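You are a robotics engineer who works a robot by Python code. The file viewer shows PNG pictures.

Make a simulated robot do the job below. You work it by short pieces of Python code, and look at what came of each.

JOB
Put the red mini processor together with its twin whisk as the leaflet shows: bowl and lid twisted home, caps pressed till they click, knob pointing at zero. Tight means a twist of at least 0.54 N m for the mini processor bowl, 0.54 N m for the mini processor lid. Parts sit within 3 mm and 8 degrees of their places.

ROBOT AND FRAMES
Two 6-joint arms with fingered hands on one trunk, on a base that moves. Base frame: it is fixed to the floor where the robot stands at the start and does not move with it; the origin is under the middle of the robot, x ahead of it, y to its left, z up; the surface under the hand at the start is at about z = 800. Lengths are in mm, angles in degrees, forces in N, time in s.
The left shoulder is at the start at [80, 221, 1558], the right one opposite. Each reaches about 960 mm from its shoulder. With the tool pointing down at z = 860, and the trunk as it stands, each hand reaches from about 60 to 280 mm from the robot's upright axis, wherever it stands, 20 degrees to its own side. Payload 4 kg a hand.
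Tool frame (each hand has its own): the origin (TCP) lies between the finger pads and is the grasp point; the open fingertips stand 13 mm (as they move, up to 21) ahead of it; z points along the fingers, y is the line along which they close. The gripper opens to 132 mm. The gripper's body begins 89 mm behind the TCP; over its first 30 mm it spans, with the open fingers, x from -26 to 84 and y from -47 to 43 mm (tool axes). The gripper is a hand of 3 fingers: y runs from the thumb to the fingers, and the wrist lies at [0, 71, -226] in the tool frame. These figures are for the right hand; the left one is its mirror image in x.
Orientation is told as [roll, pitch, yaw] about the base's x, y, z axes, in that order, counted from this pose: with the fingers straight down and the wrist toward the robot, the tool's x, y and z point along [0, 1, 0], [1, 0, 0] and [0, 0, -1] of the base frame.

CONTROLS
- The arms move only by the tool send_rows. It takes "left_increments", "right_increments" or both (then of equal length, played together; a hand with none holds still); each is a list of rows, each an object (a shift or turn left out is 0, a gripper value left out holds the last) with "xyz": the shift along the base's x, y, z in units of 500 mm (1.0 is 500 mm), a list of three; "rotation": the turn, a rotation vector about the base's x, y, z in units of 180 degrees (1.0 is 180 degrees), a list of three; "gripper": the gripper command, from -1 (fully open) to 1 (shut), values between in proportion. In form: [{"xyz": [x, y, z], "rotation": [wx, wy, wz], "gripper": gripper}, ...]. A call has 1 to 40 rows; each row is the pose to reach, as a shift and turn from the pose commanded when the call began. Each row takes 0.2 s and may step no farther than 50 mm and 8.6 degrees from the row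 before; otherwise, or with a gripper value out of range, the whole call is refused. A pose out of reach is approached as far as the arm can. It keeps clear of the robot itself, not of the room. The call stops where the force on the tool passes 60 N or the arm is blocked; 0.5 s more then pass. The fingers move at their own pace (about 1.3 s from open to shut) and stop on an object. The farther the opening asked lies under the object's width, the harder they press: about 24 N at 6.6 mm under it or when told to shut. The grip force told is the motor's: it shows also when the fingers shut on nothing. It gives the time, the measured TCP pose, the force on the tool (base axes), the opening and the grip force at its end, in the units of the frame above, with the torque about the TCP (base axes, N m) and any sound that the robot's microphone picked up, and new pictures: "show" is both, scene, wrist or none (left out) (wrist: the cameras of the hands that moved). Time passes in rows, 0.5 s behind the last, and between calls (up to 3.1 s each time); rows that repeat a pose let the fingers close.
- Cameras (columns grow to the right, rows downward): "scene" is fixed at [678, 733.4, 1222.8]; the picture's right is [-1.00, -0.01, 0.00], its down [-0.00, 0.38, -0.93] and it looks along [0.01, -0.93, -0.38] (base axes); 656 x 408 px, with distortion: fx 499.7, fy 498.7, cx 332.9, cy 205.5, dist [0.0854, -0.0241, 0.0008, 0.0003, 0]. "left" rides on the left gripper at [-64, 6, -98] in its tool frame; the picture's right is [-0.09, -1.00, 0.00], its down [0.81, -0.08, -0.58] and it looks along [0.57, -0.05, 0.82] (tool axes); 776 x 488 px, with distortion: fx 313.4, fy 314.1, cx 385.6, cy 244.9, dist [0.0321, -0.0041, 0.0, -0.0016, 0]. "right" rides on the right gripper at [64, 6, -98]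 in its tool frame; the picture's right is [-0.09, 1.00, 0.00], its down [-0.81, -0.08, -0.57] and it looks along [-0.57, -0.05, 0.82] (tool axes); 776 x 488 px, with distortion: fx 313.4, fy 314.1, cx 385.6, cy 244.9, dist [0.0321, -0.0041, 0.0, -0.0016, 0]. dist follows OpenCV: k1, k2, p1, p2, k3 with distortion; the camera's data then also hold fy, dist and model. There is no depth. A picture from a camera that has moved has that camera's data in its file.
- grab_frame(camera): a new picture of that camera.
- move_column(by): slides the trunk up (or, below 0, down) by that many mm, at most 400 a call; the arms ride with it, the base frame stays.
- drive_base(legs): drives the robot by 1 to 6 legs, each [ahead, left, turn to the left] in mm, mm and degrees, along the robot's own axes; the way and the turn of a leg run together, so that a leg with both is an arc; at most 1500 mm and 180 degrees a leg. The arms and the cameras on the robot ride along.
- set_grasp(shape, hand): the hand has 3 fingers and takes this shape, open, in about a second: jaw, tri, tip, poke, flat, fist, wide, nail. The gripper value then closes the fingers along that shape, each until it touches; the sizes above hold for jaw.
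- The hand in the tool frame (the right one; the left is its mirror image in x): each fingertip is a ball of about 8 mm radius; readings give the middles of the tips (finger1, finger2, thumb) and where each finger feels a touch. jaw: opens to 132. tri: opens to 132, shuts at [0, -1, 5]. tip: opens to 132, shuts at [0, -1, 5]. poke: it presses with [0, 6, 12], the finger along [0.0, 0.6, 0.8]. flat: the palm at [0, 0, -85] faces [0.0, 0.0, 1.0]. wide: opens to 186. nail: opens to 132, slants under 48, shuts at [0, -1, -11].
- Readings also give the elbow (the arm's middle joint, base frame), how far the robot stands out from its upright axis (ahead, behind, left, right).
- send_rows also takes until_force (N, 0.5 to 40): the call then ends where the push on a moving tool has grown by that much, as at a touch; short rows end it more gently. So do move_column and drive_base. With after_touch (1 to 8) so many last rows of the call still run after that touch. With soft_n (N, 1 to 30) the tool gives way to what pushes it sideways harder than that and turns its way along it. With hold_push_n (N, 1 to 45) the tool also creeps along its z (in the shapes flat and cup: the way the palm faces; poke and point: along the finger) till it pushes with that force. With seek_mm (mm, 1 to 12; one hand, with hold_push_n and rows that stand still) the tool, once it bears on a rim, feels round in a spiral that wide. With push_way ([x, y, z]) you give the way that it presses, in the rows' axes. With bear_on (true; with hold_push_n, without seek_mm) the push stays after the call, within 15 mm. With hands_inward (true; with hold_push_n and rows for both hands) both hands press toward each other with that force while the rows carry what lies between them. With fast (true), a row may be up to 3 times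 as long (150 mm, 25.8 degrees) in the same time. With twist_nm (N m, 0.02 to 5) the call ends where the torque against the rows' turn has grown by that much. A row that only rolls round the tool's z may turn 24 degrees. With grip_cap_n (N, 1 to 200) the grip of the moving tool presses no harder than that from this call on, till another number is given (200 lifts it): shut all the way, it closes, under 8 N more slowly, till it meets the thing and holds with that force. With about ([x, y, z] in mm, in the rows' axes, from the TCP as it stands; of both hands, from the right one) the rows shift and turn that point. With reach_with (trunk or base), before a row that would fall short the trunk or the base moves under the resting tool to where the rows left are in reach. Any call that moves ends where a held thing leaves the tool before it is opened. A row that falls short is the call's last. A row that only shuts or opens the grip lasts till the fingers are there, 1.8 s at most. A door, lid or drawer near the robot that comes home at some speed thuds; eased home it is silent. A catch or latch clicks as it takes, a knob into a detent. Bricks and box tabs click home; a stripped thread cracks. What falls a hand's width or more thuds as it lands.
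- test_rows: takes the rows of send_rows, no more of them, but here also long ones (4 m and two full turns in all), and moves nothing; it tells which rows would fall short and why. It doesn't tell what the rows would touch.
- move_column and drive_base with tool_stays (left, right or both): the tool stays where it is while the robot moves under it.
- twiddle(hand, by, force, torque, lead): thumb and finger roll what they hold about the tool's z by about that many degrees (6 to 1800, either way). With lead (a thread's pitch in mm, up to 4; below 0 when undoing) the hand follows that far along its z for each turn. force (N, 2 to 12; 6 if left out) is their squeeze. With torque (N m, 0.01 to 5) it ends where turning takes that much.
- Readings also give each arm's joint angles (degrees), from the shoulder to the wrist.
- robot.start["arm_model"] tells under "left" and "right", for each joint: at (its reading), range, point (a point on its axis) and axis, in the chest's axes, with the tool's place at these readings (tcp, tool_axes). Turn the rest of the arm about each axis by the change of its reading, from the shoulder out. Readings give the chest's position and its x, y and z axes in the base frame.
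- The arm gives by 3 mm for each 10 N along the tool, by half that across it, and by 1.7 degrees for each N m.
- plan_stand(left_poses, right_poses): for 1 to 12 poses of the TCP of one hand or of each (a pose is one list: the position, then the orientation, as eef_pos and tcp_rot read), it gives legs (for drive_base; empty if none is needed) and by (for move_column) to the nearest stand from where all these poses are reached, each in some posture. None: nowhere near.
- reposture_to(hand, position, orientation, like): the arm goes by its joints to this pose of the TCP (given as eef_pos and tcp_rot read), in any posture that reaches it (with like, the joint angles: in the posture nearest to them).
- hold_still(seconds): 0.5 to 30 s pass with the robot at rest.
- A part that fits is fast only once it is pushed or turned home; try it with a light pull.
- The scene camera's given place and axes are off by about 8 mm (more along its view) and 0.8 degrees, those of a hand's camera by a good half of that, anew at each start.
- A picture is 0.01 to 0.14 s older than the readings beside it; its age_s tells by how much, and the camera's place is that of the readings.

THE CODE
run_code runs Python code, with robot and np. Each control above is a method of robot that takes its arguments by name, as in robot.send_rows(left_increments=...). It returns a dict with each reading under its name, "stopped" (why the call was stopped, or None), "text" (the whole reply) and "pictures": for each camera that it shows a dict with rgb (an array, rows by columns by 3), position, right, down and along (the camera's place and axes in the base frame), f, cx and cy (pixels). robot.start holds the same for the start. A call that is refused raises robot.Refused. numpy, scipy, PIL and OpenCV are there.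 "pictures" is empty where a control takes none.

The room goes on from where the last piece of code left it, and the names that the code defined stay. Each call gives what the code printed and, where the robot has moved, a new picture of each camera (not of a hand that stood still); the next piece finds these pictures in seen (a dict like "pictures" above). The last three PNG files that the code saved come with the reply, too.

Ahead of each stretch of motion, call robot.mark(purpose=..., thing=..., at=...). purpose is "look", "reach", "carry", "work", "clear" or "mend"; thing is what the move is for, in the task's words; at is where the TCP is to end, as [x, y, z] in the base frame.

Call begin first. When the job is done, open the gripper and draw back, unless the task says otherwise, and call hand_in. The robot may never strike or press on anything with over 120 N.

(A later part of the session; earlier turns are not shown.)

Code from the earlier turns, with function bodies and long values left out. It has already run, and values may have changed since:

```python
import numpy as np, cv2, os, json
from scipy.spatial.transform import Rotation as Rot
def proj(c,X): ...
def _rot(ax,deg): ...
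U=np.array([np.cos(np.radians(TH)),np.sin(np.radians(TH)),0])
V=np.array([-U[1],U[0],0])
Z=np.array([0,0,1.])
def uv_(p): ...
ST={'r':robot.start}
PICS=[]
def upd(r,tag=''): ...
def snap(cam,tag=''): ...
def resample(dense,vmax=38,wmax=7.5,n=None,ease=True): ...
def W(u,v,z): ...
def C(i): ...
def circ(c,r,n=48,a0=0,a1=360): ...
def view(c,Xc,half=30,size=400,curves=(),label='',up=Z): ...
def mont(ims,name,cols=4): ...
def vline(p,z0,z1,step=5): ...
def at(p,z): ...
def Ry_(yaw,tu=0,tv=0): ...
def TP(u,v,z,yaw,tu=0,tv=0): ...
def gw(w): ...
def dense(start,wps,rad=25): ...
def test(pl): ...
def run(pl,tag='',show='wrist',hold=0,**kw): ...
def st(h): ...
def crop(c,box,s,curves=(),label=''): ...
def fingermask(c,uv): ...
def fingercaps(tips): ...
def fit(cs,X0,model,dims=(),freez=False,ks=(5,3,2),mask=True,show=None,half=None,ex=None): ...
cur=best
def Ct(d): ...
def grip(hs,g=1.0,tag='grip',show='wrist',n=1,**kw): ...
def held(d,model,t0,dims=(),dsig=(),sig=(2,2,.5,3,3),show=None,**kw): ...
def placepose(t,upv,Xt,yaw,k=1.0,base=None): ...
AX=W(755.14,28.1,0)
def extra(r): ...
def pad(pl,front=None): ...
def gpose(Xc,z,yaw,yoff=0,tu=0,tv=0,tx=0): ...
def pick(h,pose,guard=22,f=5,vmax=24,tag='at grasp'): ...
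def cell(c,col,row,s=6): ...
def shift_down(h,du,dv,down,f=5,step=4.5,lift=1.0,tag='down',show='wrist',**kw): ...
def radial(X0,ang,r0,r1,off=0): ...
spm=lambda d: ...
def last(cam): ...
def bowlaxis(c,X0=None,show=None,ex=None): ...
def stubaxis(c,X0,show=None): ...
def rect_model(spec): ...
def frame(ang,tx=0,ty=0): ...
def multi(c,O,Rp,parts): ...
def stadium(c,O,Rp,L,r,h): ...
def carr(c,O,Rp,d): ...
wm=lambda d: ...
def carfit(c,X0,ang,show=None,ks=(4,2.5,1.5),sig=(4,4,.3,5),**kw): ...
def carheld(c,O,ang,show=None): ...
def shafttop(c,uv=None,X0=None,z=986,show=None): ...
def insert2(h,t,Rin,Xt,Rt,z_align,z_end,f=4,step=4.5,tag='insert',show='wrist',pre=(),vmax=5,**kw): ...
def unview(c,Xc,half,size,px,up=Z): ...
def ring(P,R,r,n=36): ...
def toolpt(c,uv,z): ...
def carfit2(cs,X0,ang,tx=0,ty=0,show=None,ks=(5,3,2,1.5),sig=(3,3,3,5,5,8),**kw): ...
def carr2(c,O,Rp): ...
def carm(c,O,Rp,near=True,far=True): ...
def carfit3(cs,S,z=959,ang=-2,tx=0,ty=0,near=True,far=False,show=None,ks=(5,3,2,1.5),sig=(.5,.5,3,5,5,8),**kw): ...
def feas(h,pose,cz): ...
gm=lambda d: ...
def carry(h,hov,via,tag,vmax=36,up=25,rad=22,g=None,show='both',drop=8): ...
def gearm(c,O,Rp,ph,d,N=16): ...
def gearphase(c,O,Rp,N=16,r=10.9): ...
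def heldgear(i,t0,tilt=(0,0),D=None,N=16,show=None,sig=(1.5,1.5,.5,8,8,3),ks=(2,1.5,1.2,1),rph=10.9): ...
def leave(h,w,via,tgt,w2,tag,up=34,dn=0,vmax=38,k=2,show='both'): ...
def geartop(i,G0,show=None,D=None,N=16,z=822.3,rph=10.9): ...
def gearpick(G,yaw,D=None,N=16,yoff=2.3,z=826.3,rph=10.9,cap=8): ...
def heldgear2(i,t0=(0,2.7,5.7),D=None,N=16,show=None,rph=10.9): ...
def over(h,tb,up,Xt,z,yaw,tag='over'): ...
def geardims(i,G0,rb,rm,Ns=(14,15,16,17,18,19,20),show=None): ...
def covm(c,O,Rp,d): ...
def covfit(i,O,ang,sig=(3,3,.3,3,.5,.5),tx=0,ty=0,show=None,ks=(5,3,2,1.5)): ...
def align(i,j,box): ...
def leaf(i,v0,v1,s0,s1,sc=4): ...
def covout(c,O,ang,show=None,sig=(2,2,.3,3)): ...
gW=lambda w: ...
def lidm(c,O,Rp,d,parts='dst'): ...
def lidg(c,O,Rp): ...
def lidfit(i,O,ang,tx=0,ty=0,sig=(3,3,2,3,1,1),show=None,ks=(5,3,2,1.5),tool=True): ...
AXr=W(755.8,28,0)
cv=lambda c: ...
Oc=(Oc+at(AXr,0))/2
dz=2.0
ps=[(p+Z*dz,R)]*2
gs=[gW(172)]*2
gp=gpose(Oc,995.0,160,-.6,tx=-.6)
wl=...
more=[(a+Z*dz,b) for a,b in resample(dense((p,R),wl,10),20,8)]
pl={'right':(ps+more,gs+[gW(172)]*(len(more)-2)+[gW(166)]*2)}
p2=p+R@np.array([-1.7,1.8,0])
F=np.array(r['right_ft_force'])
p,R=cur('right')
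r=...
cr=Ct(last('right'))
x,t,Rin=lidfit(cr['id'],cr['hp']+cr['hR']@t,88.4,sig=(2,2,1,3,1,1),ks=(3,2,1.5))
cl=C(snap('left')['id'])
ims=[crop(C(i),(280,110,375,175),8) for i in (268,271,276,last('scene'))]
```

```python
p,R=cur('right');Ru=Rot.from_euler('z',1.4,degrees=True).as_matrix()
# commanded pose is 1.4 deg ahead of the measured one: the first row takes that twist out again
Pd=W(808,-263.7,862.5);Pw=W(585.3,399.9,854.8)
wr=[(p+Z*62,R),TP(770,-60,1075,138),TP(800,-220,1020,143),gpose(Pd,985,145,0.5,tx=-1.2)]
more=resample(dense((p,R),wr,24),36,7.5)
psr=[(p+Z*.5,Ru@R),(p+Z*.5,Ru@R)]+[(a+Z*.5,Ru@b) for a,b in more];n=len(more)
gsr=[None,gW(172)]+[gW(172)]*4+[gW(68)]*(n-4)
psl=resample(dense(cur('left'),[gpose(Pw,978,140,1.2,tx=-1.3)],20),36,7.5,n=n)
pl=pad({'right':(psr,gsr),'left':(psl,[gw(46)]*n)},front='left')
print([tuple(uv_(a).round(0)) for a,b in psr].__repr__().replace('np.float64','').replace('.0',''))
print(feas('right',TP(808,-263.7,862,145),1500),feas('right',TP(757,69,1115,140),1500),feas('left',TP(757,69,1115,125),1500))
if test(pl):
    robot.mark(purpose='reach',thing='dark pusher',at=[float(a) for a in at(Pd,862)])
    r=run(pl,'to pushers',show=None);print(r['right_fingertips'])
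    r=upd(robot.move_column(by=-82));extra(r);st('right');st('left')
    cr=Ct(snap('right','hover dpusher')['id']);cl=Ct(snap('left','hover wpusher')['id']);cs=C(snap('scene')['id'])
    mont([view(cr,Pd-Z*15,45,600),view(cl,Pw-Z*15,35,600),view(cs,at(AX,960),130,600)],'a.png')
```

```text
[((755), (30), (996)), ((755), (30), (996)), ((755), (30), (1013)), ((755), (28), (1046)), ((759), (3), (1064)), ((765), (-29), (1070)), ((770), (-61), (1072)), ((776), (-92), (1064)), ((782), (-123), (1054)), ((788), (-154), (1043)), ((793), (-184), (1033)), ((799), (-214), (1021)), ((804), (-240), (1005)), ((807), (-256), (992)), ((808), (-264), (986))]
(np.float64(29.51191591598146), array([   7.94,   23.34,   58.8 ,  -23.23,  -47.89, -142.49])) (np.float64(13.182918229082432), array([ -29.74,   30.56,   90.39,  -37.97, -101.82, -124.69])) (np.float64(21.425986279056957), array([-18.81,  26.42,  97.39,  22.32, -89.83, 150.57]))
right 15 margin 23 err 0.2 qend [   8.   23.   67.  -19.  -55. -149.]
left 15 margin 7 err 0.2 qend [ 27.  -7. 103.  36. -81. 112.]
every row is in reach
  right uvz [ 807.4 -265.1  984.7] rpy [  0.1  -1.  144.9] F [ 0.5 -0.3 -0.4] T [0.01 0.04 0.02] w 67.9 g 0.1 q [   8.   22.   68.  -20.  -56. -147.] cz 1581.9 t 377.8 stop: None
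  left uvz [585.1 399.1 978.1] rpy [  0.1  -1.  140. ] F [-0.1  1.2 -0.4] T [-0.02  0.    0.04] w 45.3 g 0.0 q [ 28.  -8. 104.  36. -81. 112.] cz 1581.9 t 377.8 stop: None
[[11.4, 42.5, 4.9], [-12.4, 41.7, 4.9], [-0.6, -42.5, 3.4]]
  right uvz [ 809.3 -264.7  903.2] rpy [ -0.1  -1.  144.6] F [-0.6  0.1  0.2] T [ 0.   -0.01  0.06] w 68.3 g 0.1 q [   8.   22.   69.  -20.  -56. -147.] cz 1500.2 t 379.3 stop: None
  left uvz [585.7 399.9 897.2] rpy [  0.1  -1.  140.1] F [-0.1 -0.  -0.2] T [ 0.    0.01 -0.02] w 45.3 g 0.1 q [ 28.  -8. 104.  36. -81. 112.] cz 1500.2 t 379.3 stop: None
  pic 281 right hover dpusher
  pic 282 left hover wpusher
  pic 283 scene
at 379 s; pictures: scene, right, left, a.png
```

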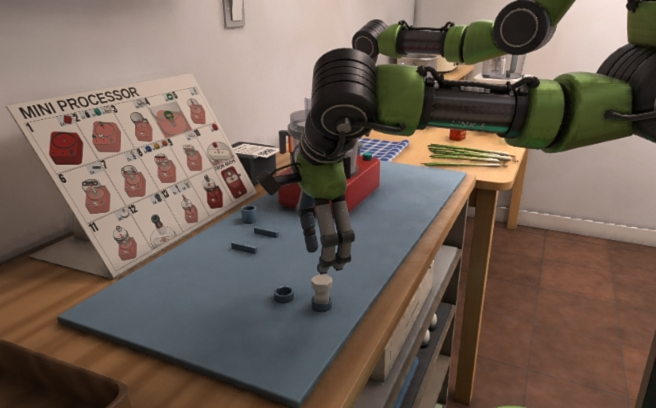

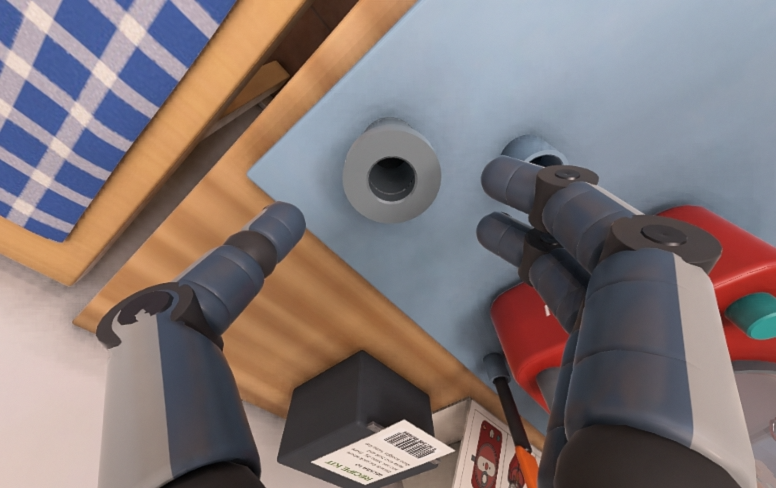

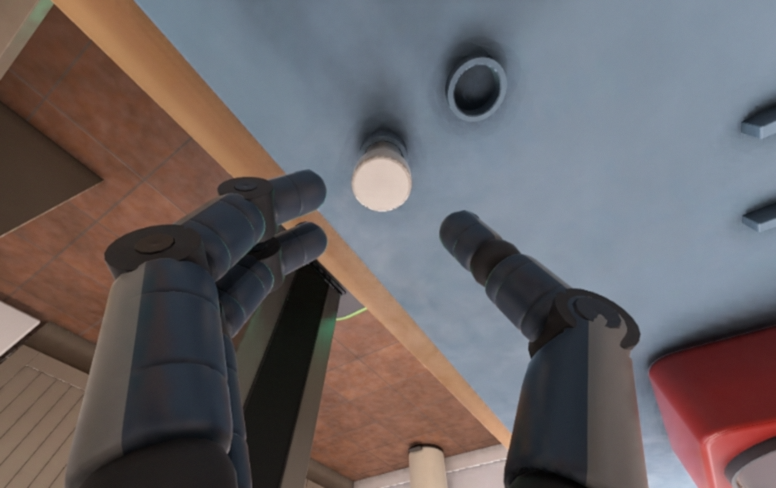

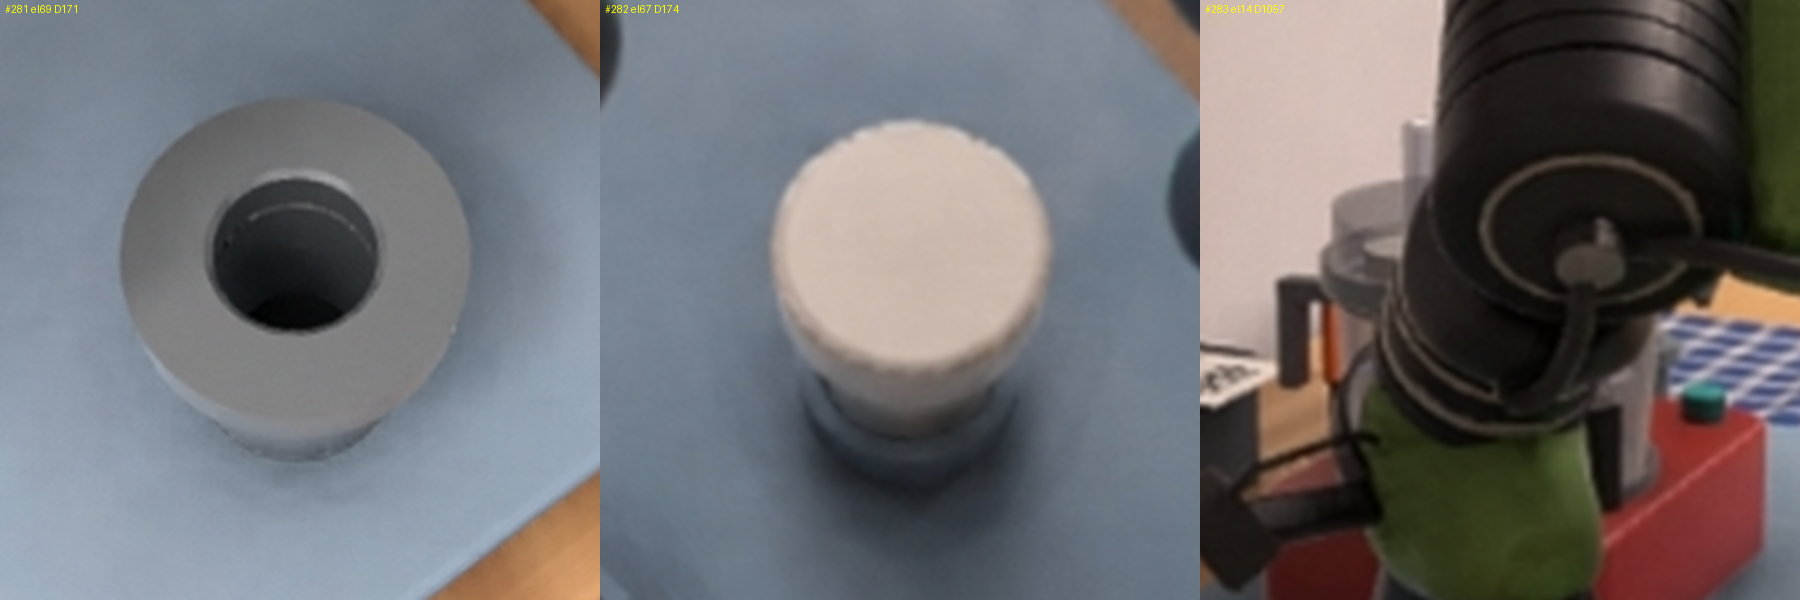

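```python
sh=[]
Pd2,d,info=fit([cr,C(115),C(119)],Pd,lambda d:[('arc',d[0],0,'far'),('arc',d[1],0,'all')],dims=(24,12),freez=True,ks=(4,2,1.5));print(uv_(Pd2),d,info);rh,rb=d
Pd,_,info=fit([cr],Pd2,[('arc',rh,0,'far'),('arc',rb,0,'all')],ks=(3,2,1.5),show=sh);print(uv_(Pd),info)
def prof(P,lst): return [circ(P+Z*dz,r_) for r_,dz in lst]
for i in (129,126,145,266):
    c=C(i);sh.append(view(c,Pd-Z*25,48,480,prof(Pd,[(rh,0),(rh,-8),(18,-50)])))
Pw2,d,info=fit([cl,C(168),C(193)],Pw,lambda d:[('arc',d[0]-.3,-.4,'far'),('side',d[0],-1.5,d[0],-8)],dims=(15,),freez=True,ks=(4,2,1.5));print(uv_(Pw2),d,info);rw=d[0]
Pw,_,info=fit([cl],Pw2,[('arc',rw-.3,-.4,'far'),('side',rw,-1.5,rw,-8)],ks=(3,2,1.5),show=sh);print(uv_(Pw),info)
for i in (168,240):
    c=C(i);sh.append(view(c,Pw-Z*22,35,480,prof(Pw,[(rw,0),(rw,-12),(11,-42)])))
mont(sh,'a.png',4)
```

```text
[ 806.25 -263.64  865.02] [24.12 11.38] n=284 med=0.60 inl=0.57
[ 807.51 -263.29  865.02] n=113 med=0.21 inl=0.88
[585.13 400.08 856.99] [14.28] n=88 med=0.51 inl=0.73
[584.28 400.27 856.99] n=38 med=0.45 inl=0.66
at 379 s; pictures: a.png
```

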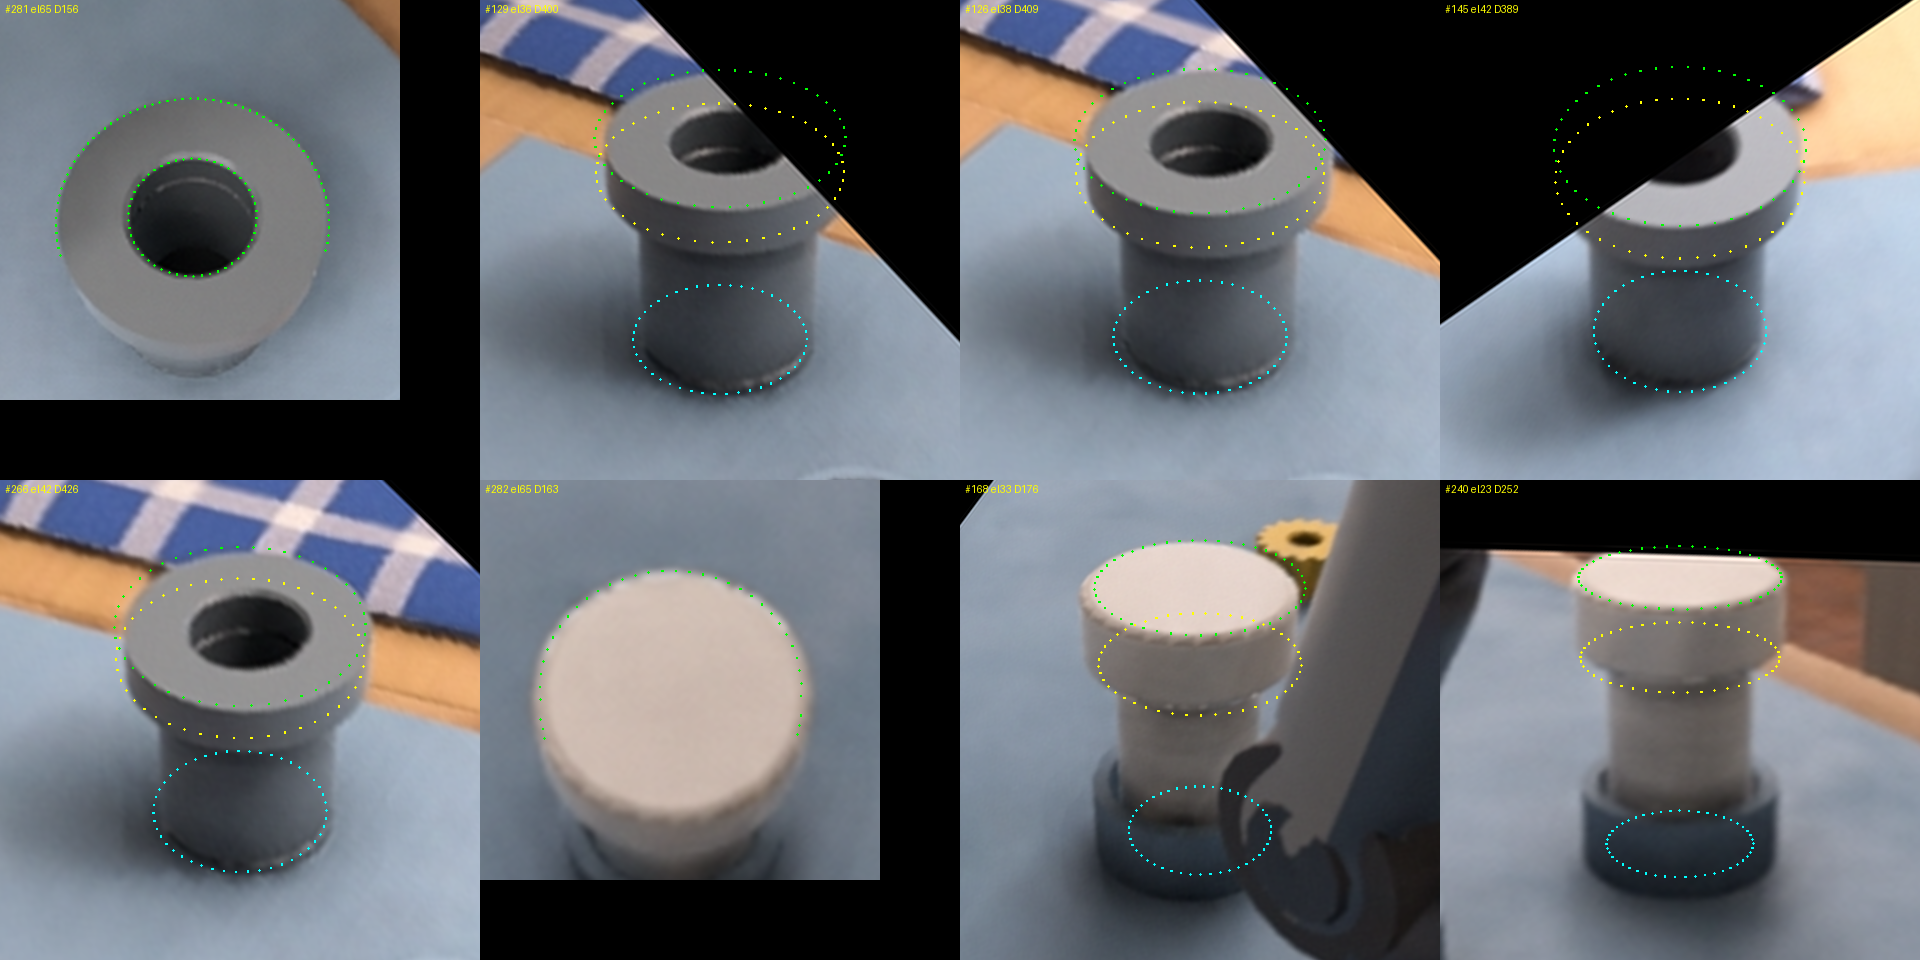

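```python
dpm=lambda d:[('arc',d[0],0,'far'),('arc',d[1],0,'all'),('arc',d[0],-d[2],(-50,50)),('arc',d[3],-d[4],(-35,35))]
Pd,DP,info=fit([cr],at(Pd,864.2),dpm,dims=(24.2,11.4,10,17.6,51.5),ks=(2,1.5));print(uv_(Pd),DP,info)
gp=gpose(Pd,863.6,145,0.7,tx=-1.2);r=pick('right',gp,guard=26,f=3);sh=[]
cr=Ct(last('right'));Pd,DP,info=fit([cr],Pd,dpm,dims=DP,ks=(3,2,1.5),show=sh);t=cr['hR'].T@(Pd-cr['hp']);print(uv_(Pd),DP,info,t)
if abs(t[0])<2 and abs(t[1]-.7)<2.5:
    r=grip('right',1.0,grip_cap_n=14,n=2);print(r.get('right_touch'))
    t,up,_=held(last('right'),dpm(DP),[t[0]*.5,.8,t[2],1.2,0],show=sh,ks=(4,2.5,1.5))
mont(sh,'a.png')
```

```text
[ 807.78 -262.93  864.2 ] [24.12 11.37 11.74 17.99 47.74] n=148 med=0.22 inl=0.89
  right uvz [ 807.1 -263.   888.8] rpy [ -0.2  -1.  144.6] F [-0.2  0.1  0. ] T [0.06 0.05 0.03] w 68.3 g 0.1 q [   8.   22.   66.  -21.  -54. -146.] cz 1500.2 t 380.2 stop: None
  pic 284 right at grasp
  right uvz [ 809.4 -264.6  864.6] rpy [  0.5  -1.4 145.4] F [ 0.2 -0.  -0.4] T [ 0.03 -0.01  0.01] w 68.3 g 0.2 q [   8.   24.   59.  -22.  -50. -144.] cz 1500.2 t 382.0 stop: None
   touch None
[ 807.29 -263.12  864.2 ] [24.3  11.44  8.06 18.28 47.95] n=157 med=0.29 inl=0.91 [-0.05  2.57  0.43]
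  pic 285 right grip
  >> left_mean force: [-0.01, 0.13, -0.01] | right_mean force: [-0.13, -0.13, 0.11]
  right uvz [ 809.4 -264.7  864.3] rpy [  0.6  -1.5 145.3] F [-0.2 -0.3 -0.6] T [-0.02 -0.01  0.03] w 41.2 g 13.8 q [   8.   24.   59.  -22.  -50. -144.] cz 1500.2 t 383.7 stop: None
   tips [[12.4, 27.2, 5.3], [-12.5, 28.9, 5.5], [0.1, -28.1, 2.9]]
[[10.2, 22.9, 5.6], [-10.1, 24.0, 4.8], [-2.3, -21.5, 3.0]]
held [-0.51  2.6  -0.32  2.64 -1.19] n=126 med=0.20 inl=0.88
at 384 s; pictures: scene, right, a.png
```

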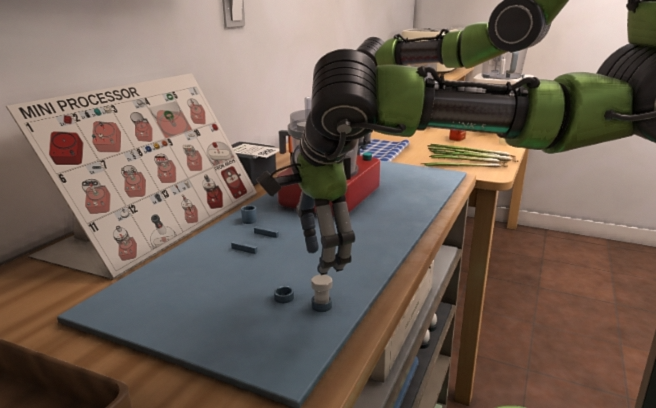

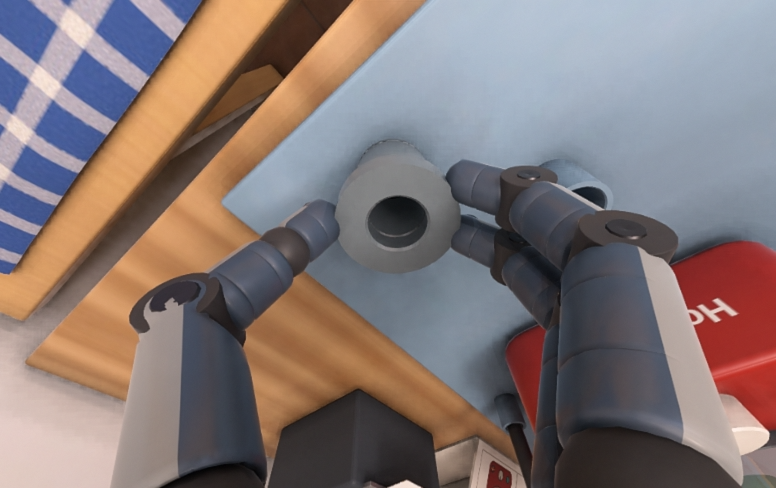

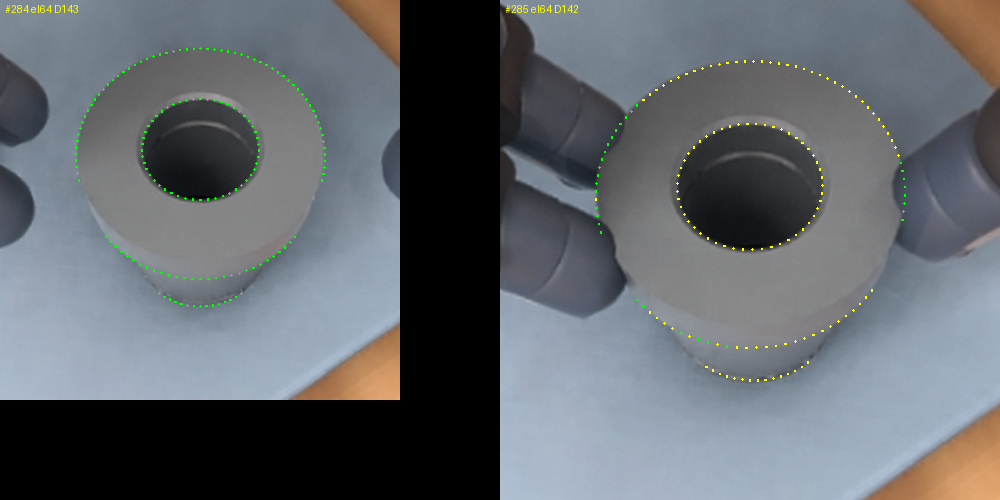

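```python
Tt=W(756.6,69.5,1041);tb=t-up*51.5
hov=placepose(tb,up,at(Tt,1066),143)
robot.mark(purpose='carry',thing='dark pusher',at=[float(a) for a in at(Tt,1051)])
r=carry('right',hov,[TP(790,-150,1060,144),TP(765,0,1124,143),(hov[0]+W(2,-22,5),hov[1])],'pusher hover')
cr=Ct(last('right'));sh=[]
t,up,_=held(cr['id'],dpm(DP),list(t)+[2.6,-1.2],show=sh,ks=(4,2.5,1.5));tb=t-up*51.5
Pg=cr['hp']+cr['hR']@tb;print('bottom',uv_(Pg),uv_(cr['hR']@up))
sh.append(view(cr,Tt,45,700,[circ(Tt,19.74),circ(Tt,23),circ(Tt-Z*39.5,22.86)]))
mont(sh,'a.png')
```

```text
[((809.0), (-264.0), (880.0)), ((807.0), (-251.0), (909.0)), ((804.0), (-233.0), (936.0)), ((801.0), (-215.0), (963.0)), ((798.0), (-198.0), (989.0)), ((795.0), (-180.0), (1016.0)), ((792.0), (-162.0), (1042.0)), ((788.0), (-139.0), (1064.0)), ((783.0), (-110.0), (1077.0)), ((778.0), (-81.0), (1089.0)), ((774.0), (-52.0), (1102.0)), ((769.0), (-22.0), (1114.0)), ((764.0), (8.0), (1123.0)), ((761.0), (38.0), (1122.0)), ((759.0), (58.0), (1119.0)), ((758.0), (68.0), (1117.0))]
right 16 margin 13 err 0.1 qend [ -29.   32.   89.  -35. -102. -128.]
every row is in reach
  pic 286 scene pusher hover
  pic 287 right pusher hover
  right uvz [ 759.1   69.  1116.1] rpy [  1.1  -2.7 143.2] F [-0.2  0.4 -0.7] T [ 0.02 -0.01 -0.03] w 40.9 g 13.8 q [ -29.   31.   90.  -35. -102. -128.] cz 1500.6 t 387.5 stop: None
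[[12.4, 27.2, 5.3], [-12.5, 28.9, 5.5], [0.1, -28.1, 2.9]] [[10.7, 23.8, 4.6], [-9.8, 24.1, 4.4], [-0.2, -21.1, 4.1]]
held [-0.7   2.35 -0.3   1.94 -2.07] n=114 med=0.16 inl=0.95
bottom [ 757.66   72.15 1065.  ] [ 0.   -0.02  1.  ]
at 388 s; pictures: scene, right, a.png
```

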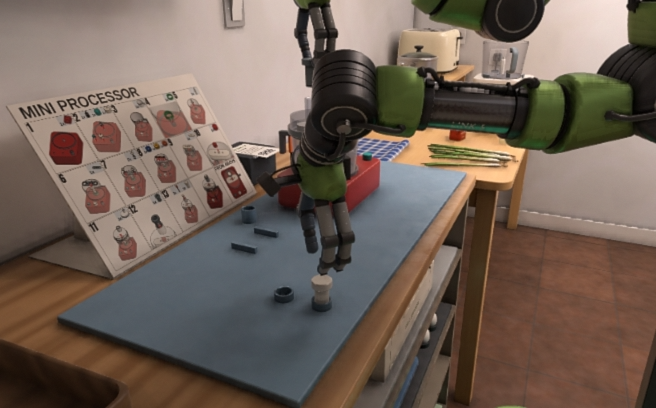

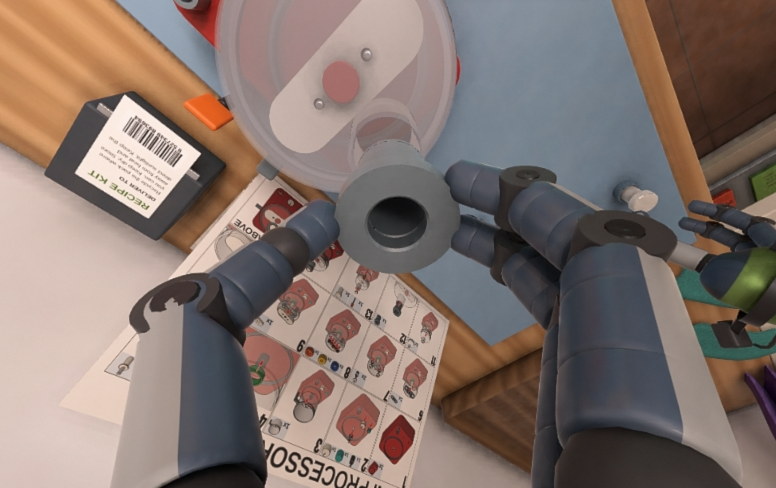

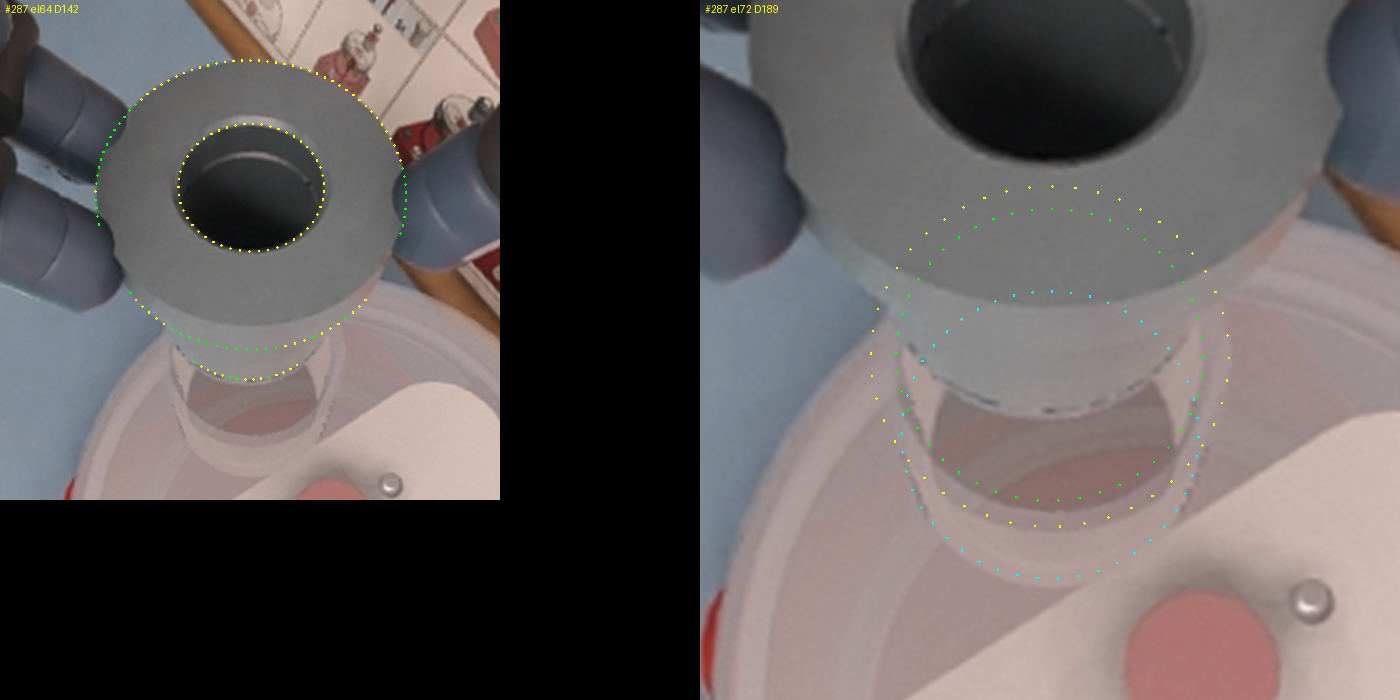

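```python
tubem=[('arc',19.74,0,(-85,85)),('arc',23,0,(-85,85)),('arc',22.86,-39.5,(-55,55))]
sh=[];Tt,_,info=fit([cr],Tt+W(-.8,-1.2,0),tubem,ks=(2.5,1.5,1),show=sh);print('tube',uv_(Tt),info)
r=over('right',tb,up,Tt,1045,143,'over tube')
cr=Ct(last('right'))
t,up,_=held(cr['id'],dpm(DP),list(t)+[1.9,-2],show=sh,ks=(3,2,1.5));tb=t-up*51.5
Pg=cr['hp']+cr['hR']@tb;print('bottom',uv_(Pg),uv_(cr['hR']@up))
Tt2,_,info=fit([cr],Tt,[('arc',23,0,(-75,75)),('arc',22.86,-39.5,(-55,55))],ks=(2.5,1.5,1),show=sh);print('tube',uv_(Tt2),info)
sh.append(view(cr,Tt,35,600,[circ(Tt2,19.74),circ(Pg,17.3)]));mont(sh,'a.png')
```

```text
tube [ 755.85   68.77 1041.  ] n=86 med=0.38 inl=0.72
  pic 288 scene over tube
  pic 289 right over tube
  right uvz [ 756.6   67.5 1097.6] rpy [  1.7  -1.9 143.2] F [-0.1 -0.3 -0.2] T [ 0.02 -0.   -0.01] w 40.1 g 14.0 q [ -29.   30.   89.  -36. -100. -127.] cz 1500.6 t 388.8 stop: None
held [-0.65  1.66 -0.18  1.56 -1.94] n=108 med=0.19 inl=0.92
bottom [ 755.58   69.37 1046.3 ] [ 0.   -0.01  1.  ]
tube [ 755.93   69.38 1041.  ] n=55 med=0.38 inl=0.80
at 389 s; pictures: scene, right
```

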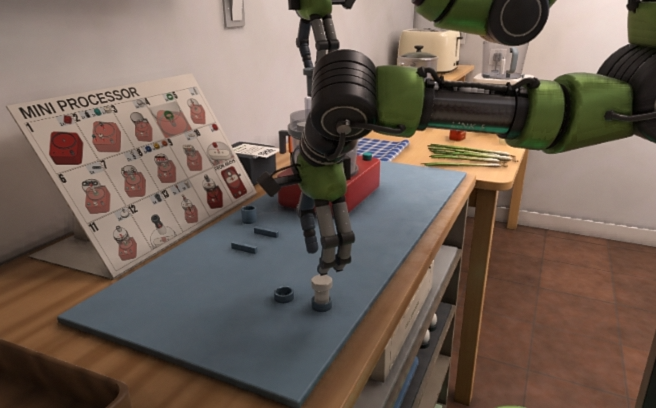

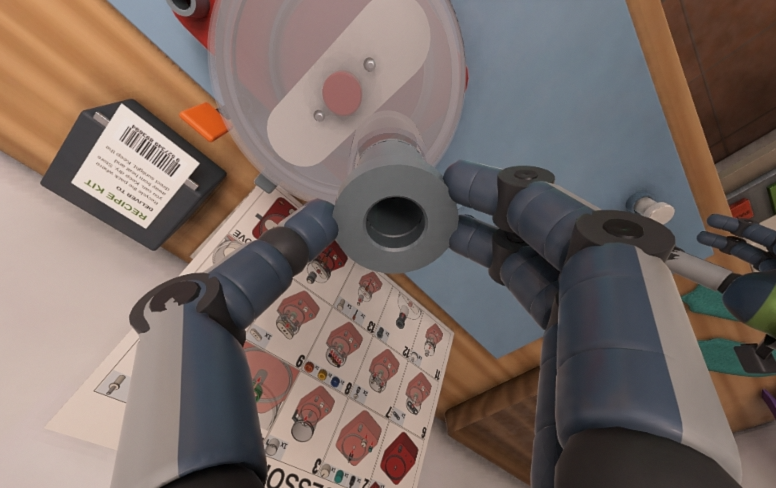

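```python
r=shift_down('right',.2,-.1,53,f=6,step=4.8,lift=0,tag='pusher in',show='both');print(r['right_fingertips'],r.get('right_touch'))
cr=Ct(last('right'));sh=[]
t,up,_=held(cr['id'],dpm(DP)[:2],list(t)+[1.6,-1.9],show=sh,ks=(3,2,1.5))
Pg=cr['hp']+cr['hR']@t;print('top',uv_(Pg),uv_(cr['hR']@up))
sh.append(view(cr,Tt-Z*15,45,600,[circ(Tt2,23),circ(Tt2-Z*39.5,22.86)]));sh.append(view(C(last('scene')),Tt,60,600));mont(sh,'c.png')
```

```text
pic 290 scene pusher in
  pic 291 right pusher in
  right uvz [ 757.3   66.6 1052.2] rpy [  1.6  -1.8 143.2] F [1.  0.5 2. ] T [-0.   -0.04 -0.02] w 40.1 g 14.4 q [ -29.   27.   85.  -35.  -95. -123.] cz 1500.5 t 392.3 stop: stopped in row 14 (right hand): the force on the tool changed by as much as was asked; the commanded pose now lies on the row's line, as far along as the tool got
[[12.3, 26.6, 4.6], [-12.5, 28.4, 5.3], [-0.2, -27.9, 3.8]] [[10.1, 22.3, 5.1], [-9.8, 23.1, 5.6], [-1.6, -23.1, 4.0]]
held [-0.75  1.67 -0.32  2.28 -3.52] n=87 med=0.20 inl=1.00
top [ 756.45   68.17 1052.54] [-0.03 -0.02  1.  ]
Traceback (most recent call last):
  File "code203", line 5, in <module>
    sh.append(view(cr,Tt-Z*15,45,600,[circ(Tt2,23),circ(Tt2-Z*39.5,22.86)]));sh.append(view(C(last('scene')),Tt,60,600));mont(sh,'c.png')
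                                                                                            ~^^^^^^^^^^^^^^^
  File "code15", line 12, in C
    def C(i): return corr(PICS[i])
                     ~~~~^^^^^^^^^
  File "code15", line 7, in corr
    if dp is None: dp=DP.get(d['id'],np.zeros(6))
                      ^^^^^^
AttributeError: 'numpy.ndarray' object has no attribute 'get'
at 392 s; pictures: scene, right
```

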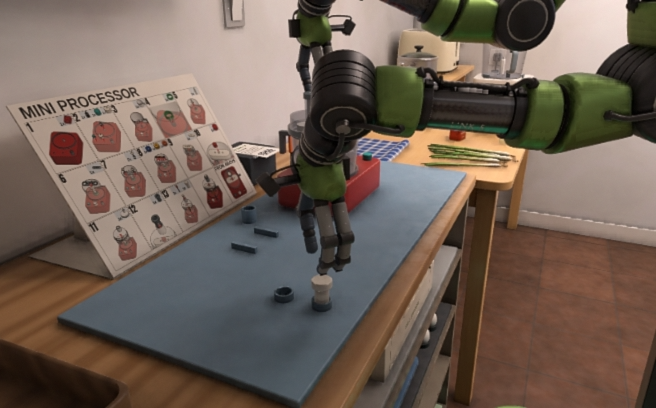

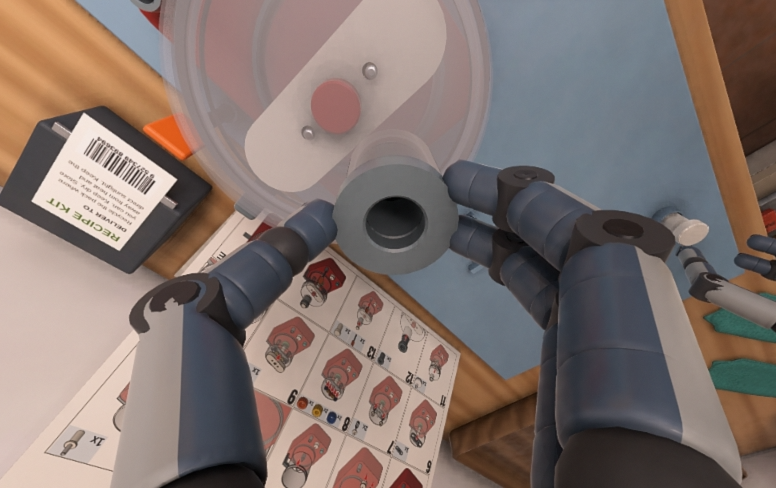

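```python
DPU=DP.copy();DP={}
Sp=W(867,-29,880);Hd=W(811.5,-89.3,906)
def seenby(P,maxd=450,marg=25):
    out=[]
    for d in PICS:
        if d['cam']=='scene': continue
        c=C(d['id']);q=P-c['position'];D_=np.linalg.norm(q)
        if q@c['along']>0.5*D_ and D_<maxd:
            uv=proj(c,P[None])[0]
            if marg<uv[0]<776-marg and marg<uv[1]<488-marg and not fingermask(c,uv[None])[0]:
                e=uv_(q);out.append((d['id'],int(D_),int(np.degrees(np.arctan2(e[1],e[0]))),int(np.degrees(np.arcsin(-e[2]/D_)))))
    return out
print(seenby(at(Sp,915),330))
mont([view(cr,Tt-Z*15,45,500),view(C(290),Tt,60,500)],'c.png')
```

```text
[(10, 326, 35, 33), (20, 200, -3, 39), (22, 175, -1, 31), (23, 172, -1, 29), (26, 231, 0, 32), (29, 223, -1, 26), (30, 223, -1, 25), (31, 253, 0, 38), (61, 248, -56, 58), (63, 225, -56, 53), (66, 207, -55, 50), (73, 215, -56, 51), (90, 211, 0, 50), (92, 173, 1, 38), (93, 173, 1, 39), (97, 305, 53, 26), (98, 203, -59, 58), (99, 169, -58, 48), (100, 168, -58, 48), (102, 291, 54, 20), (114, 291, 54, 20), (119, 310, 54, 28), (126, 286, -11, 37), (129, 276, -11, 35), (156, 211, -89, 73), (159, 188, -88, 74), (162, 181, -88, 68), (266, 279, -19, 48), (269, 260, -19, 44), (272, 264, -26, 44), (274, 229, 0, 53), (275, 230, 0, 53), (279, 244, -6, 49), (289, 326, -18, 61), (291, 288, -18, 57)]
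at 392 s; pictures: c.png
```

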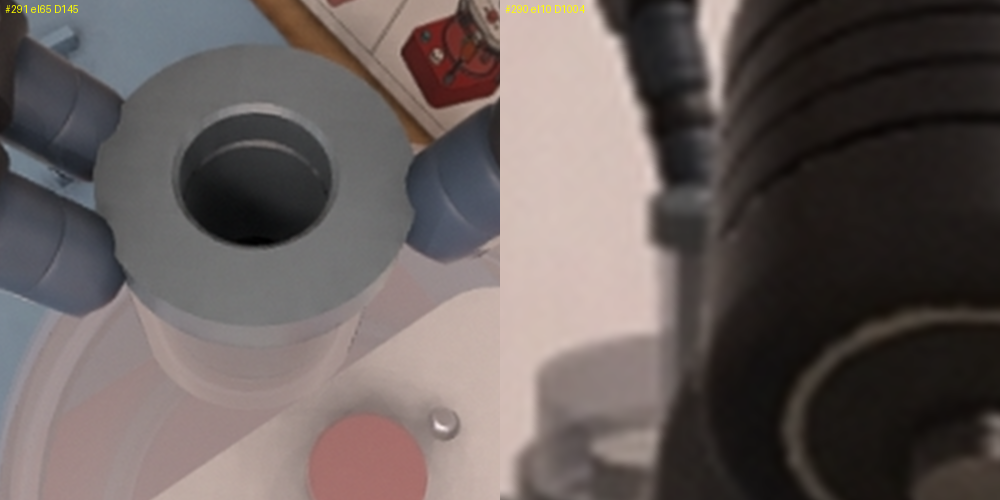

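```python
ims=[view(C(i),at(Sp,880),75,480,[vline(Sp,812,942,10)]) for i in (22,23,119,97,99,162,156,274)]
mont(ims,'a.png',4)
ims=[view(C(i),at(Hd,895),25,400,[circ(Hd,10.5),circ(Hd,7)]) for i in (118,148,162,279)]
mont(ims,'b.png',4)
```

```text
at 392 s; pictures: a.png, b.png
```

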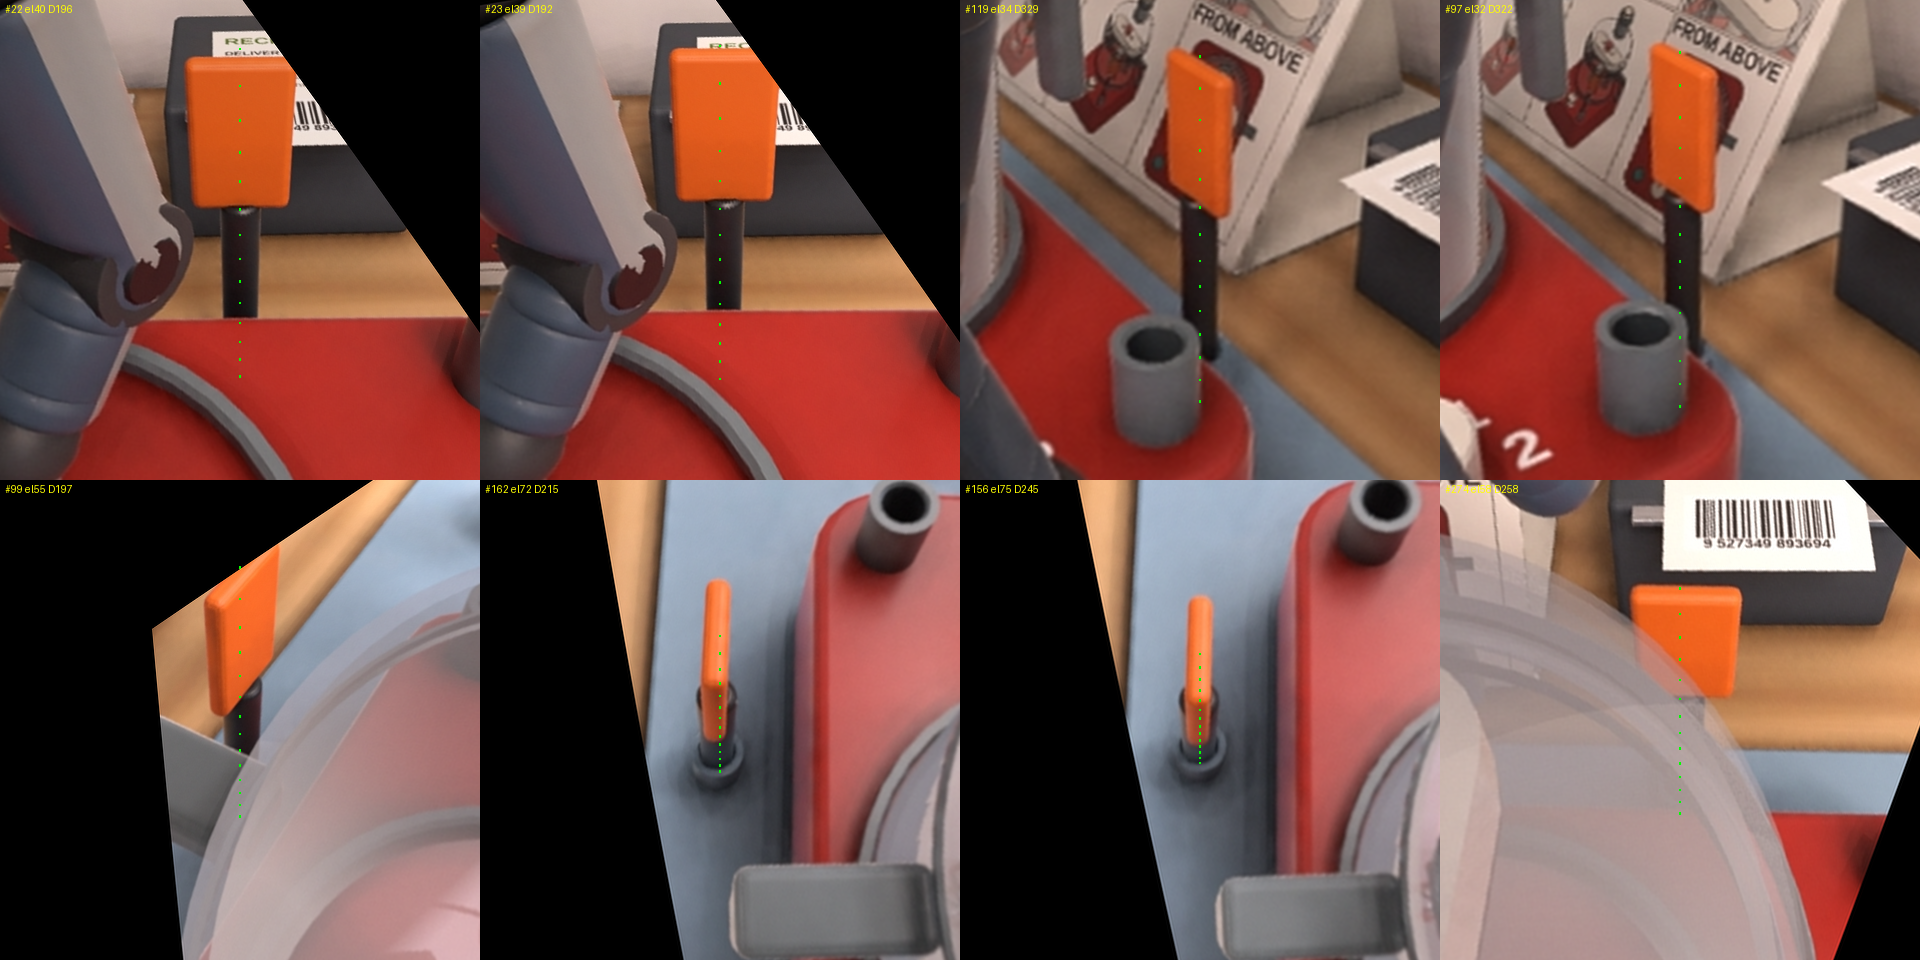

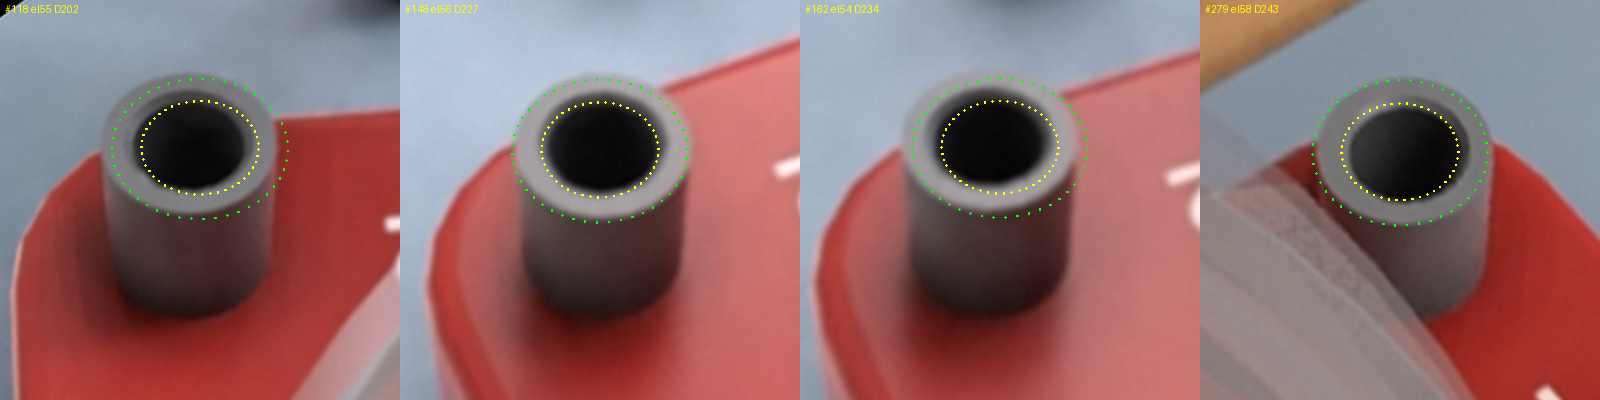

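```python
def slant(yaw,a,tx=0): return Ry_(yaw)@_rot([0,1,0],-a)@_rot([1,0,0],tx)
AXc=W(756,28.3,0)
def sdf(P):
    q=np.array([uv_(a) for a in np.atleast_2d(P)]);out={}
    def cyl_(c,r,z0,z1):
        dr=np.hypot(q[:,0]-c[0],q[:,1]-c[1])-r;dz=np.maximum(z0-q[:,2],q[:,2]-z1);return np.hypot(np.maximum(dr,0),np.maximum(dz,0))+np.minimum(np.maximum(dr,dz),0)
    def box(lo,hi): d=np.maximum(np.array(lo)-q,q-np.array(hi));return np.linalg.norm(np.maximum(d,0),axis=1)+np.minimum(d.max(1),0)
    return {'bowl':cyl_((756,28.3),72.8,882,1002),'skirt':cyl_((756,28.3),77,966,980),'tube':cyl_((756.5,69),24.5,1000,1065),'handle':box((825,19,905),(868,39,965)),'holder':cyl_((811.8,-89.5),10.6,882,906),'base':box((672,-118,812),(838,128,882))}
def handpts(p,R,w,h='right'):
    y=w/2+8;tips=[(12,y,5),(-12,y,5),(0,-y-1,4)];P=[];r=[]
    for a,b,rr in fingercaps(tips):
        for s in np.linspace(0,1,6): P.append(a+(b-a)*s);r.append(rr+1)
    m=1 if h=='right' else -1
    for x_ in (-26,30,84):
        for y_ in (-47,0,43):
            for z_ in (-89,-119): P.append((m*x_,y_,z_));r.append(0)
    P.append((m*64,6,-98));r.append(28)
    return p+np.array(P,float)@R.T,np.array(r)
def clear(p,R,w,h='right'):
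    P,r=handpts(p,R,w,h);d={k:(v-r).min() for k,v in sdf(P).items()};k=min(d,key=d.get);return k,round(float(d[k]),1)
for a in (0,25,32,40):
    for yaw in (170,175,180):
        R=slant(yaw,a);p=W(867,-29,925)-R@np.array([0,0,4.5]);m,q=feas('right',(p,R),1500)
        print(a,yaw,'pick',int(m),q.round(0),clear(p,R,22))
    R=slant(89.4,a)
    for z in (1040,995):
        p=W(811.8,-89.5,z)-R@np.array([0,0,4.5]);m,q=feas('right',(p,R),1500);print('   place',z,int(m),q.round(0),clear(p,R,16))
```

```text
0 170 pick 22 [ -13.   33.   54.  -19.  -52. -149.] ('skirt', -10.6)
0 175 pick 15 [ -13.   33.   55.  -15.  -50. -156.] ('skirt', -10.1)
0 180 pick 8 [ -12.   32.   56.  -10.  -49. -164.] ('skirt', -9.1)
   place 1040 4 [ -13.   36.   69.  -42. -110.  -89.] ('bowl', 44.1)
   place 995 10 [ -13.   35.   63.  -40. -105.  -85.] ('bowl', 17.2)
25 170 pick 9 [  -4.   27.   61.   13.  -43. -163.] ('skirt', -1.1)
25 175 pick 1 [  -3.   29.   58.   19.  -44. -171.] ('skirt', 1.9)
25 180 pick -99 [  -3.   30.   55.   25.  -45. -172.] ('skirt', 5.1)
   place 1040 17 [-16.  20.  91. -45. -97. -76.] ('bowl', 41.1)
   place 995 22 [-16.  19.  85. -45. -92. -71.] ('bowl', 10.9)
32 170 pick 3 [  -2.   26.   59.   24.  -41. -168.] ('skirt', 2.2)
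32 175 pick -99 [  -1.   29.   56.   30.  -42. -172.] ('skirt', 5.8)
32 180 pick -99 [   0.   31.   52.   35.  -44. -172.] ('skirt', 9.5)
   place 1040 22 [-16.  16.  94. -47. -92. -71.] ('bowl', 40.2)
   place 995 27 [-16.  15.  89. -47. -88. -66.] ('bowl', 8.6)
40 170 pick -99 [   1.   26.   56.   38.  -39. -172.] ('skirt', 6.2)
40 175 pick -99 [   2.   29.   52.   44.  -41. -172.] ('skirt', 10.3)
40 180 pick -99 [   3.   33.   46.   49.  -44. -172.] ('skirt', 13.8)
   place 1040 28 [-17.  12.  97. -50. -86. -64.] ('bowl', 38.6)
   place 995 33 [-17.  11.  91. -50. -82. -58.] ('bowl', 5.6)
at 392 s; pictures: none, as the robot has not moved
```

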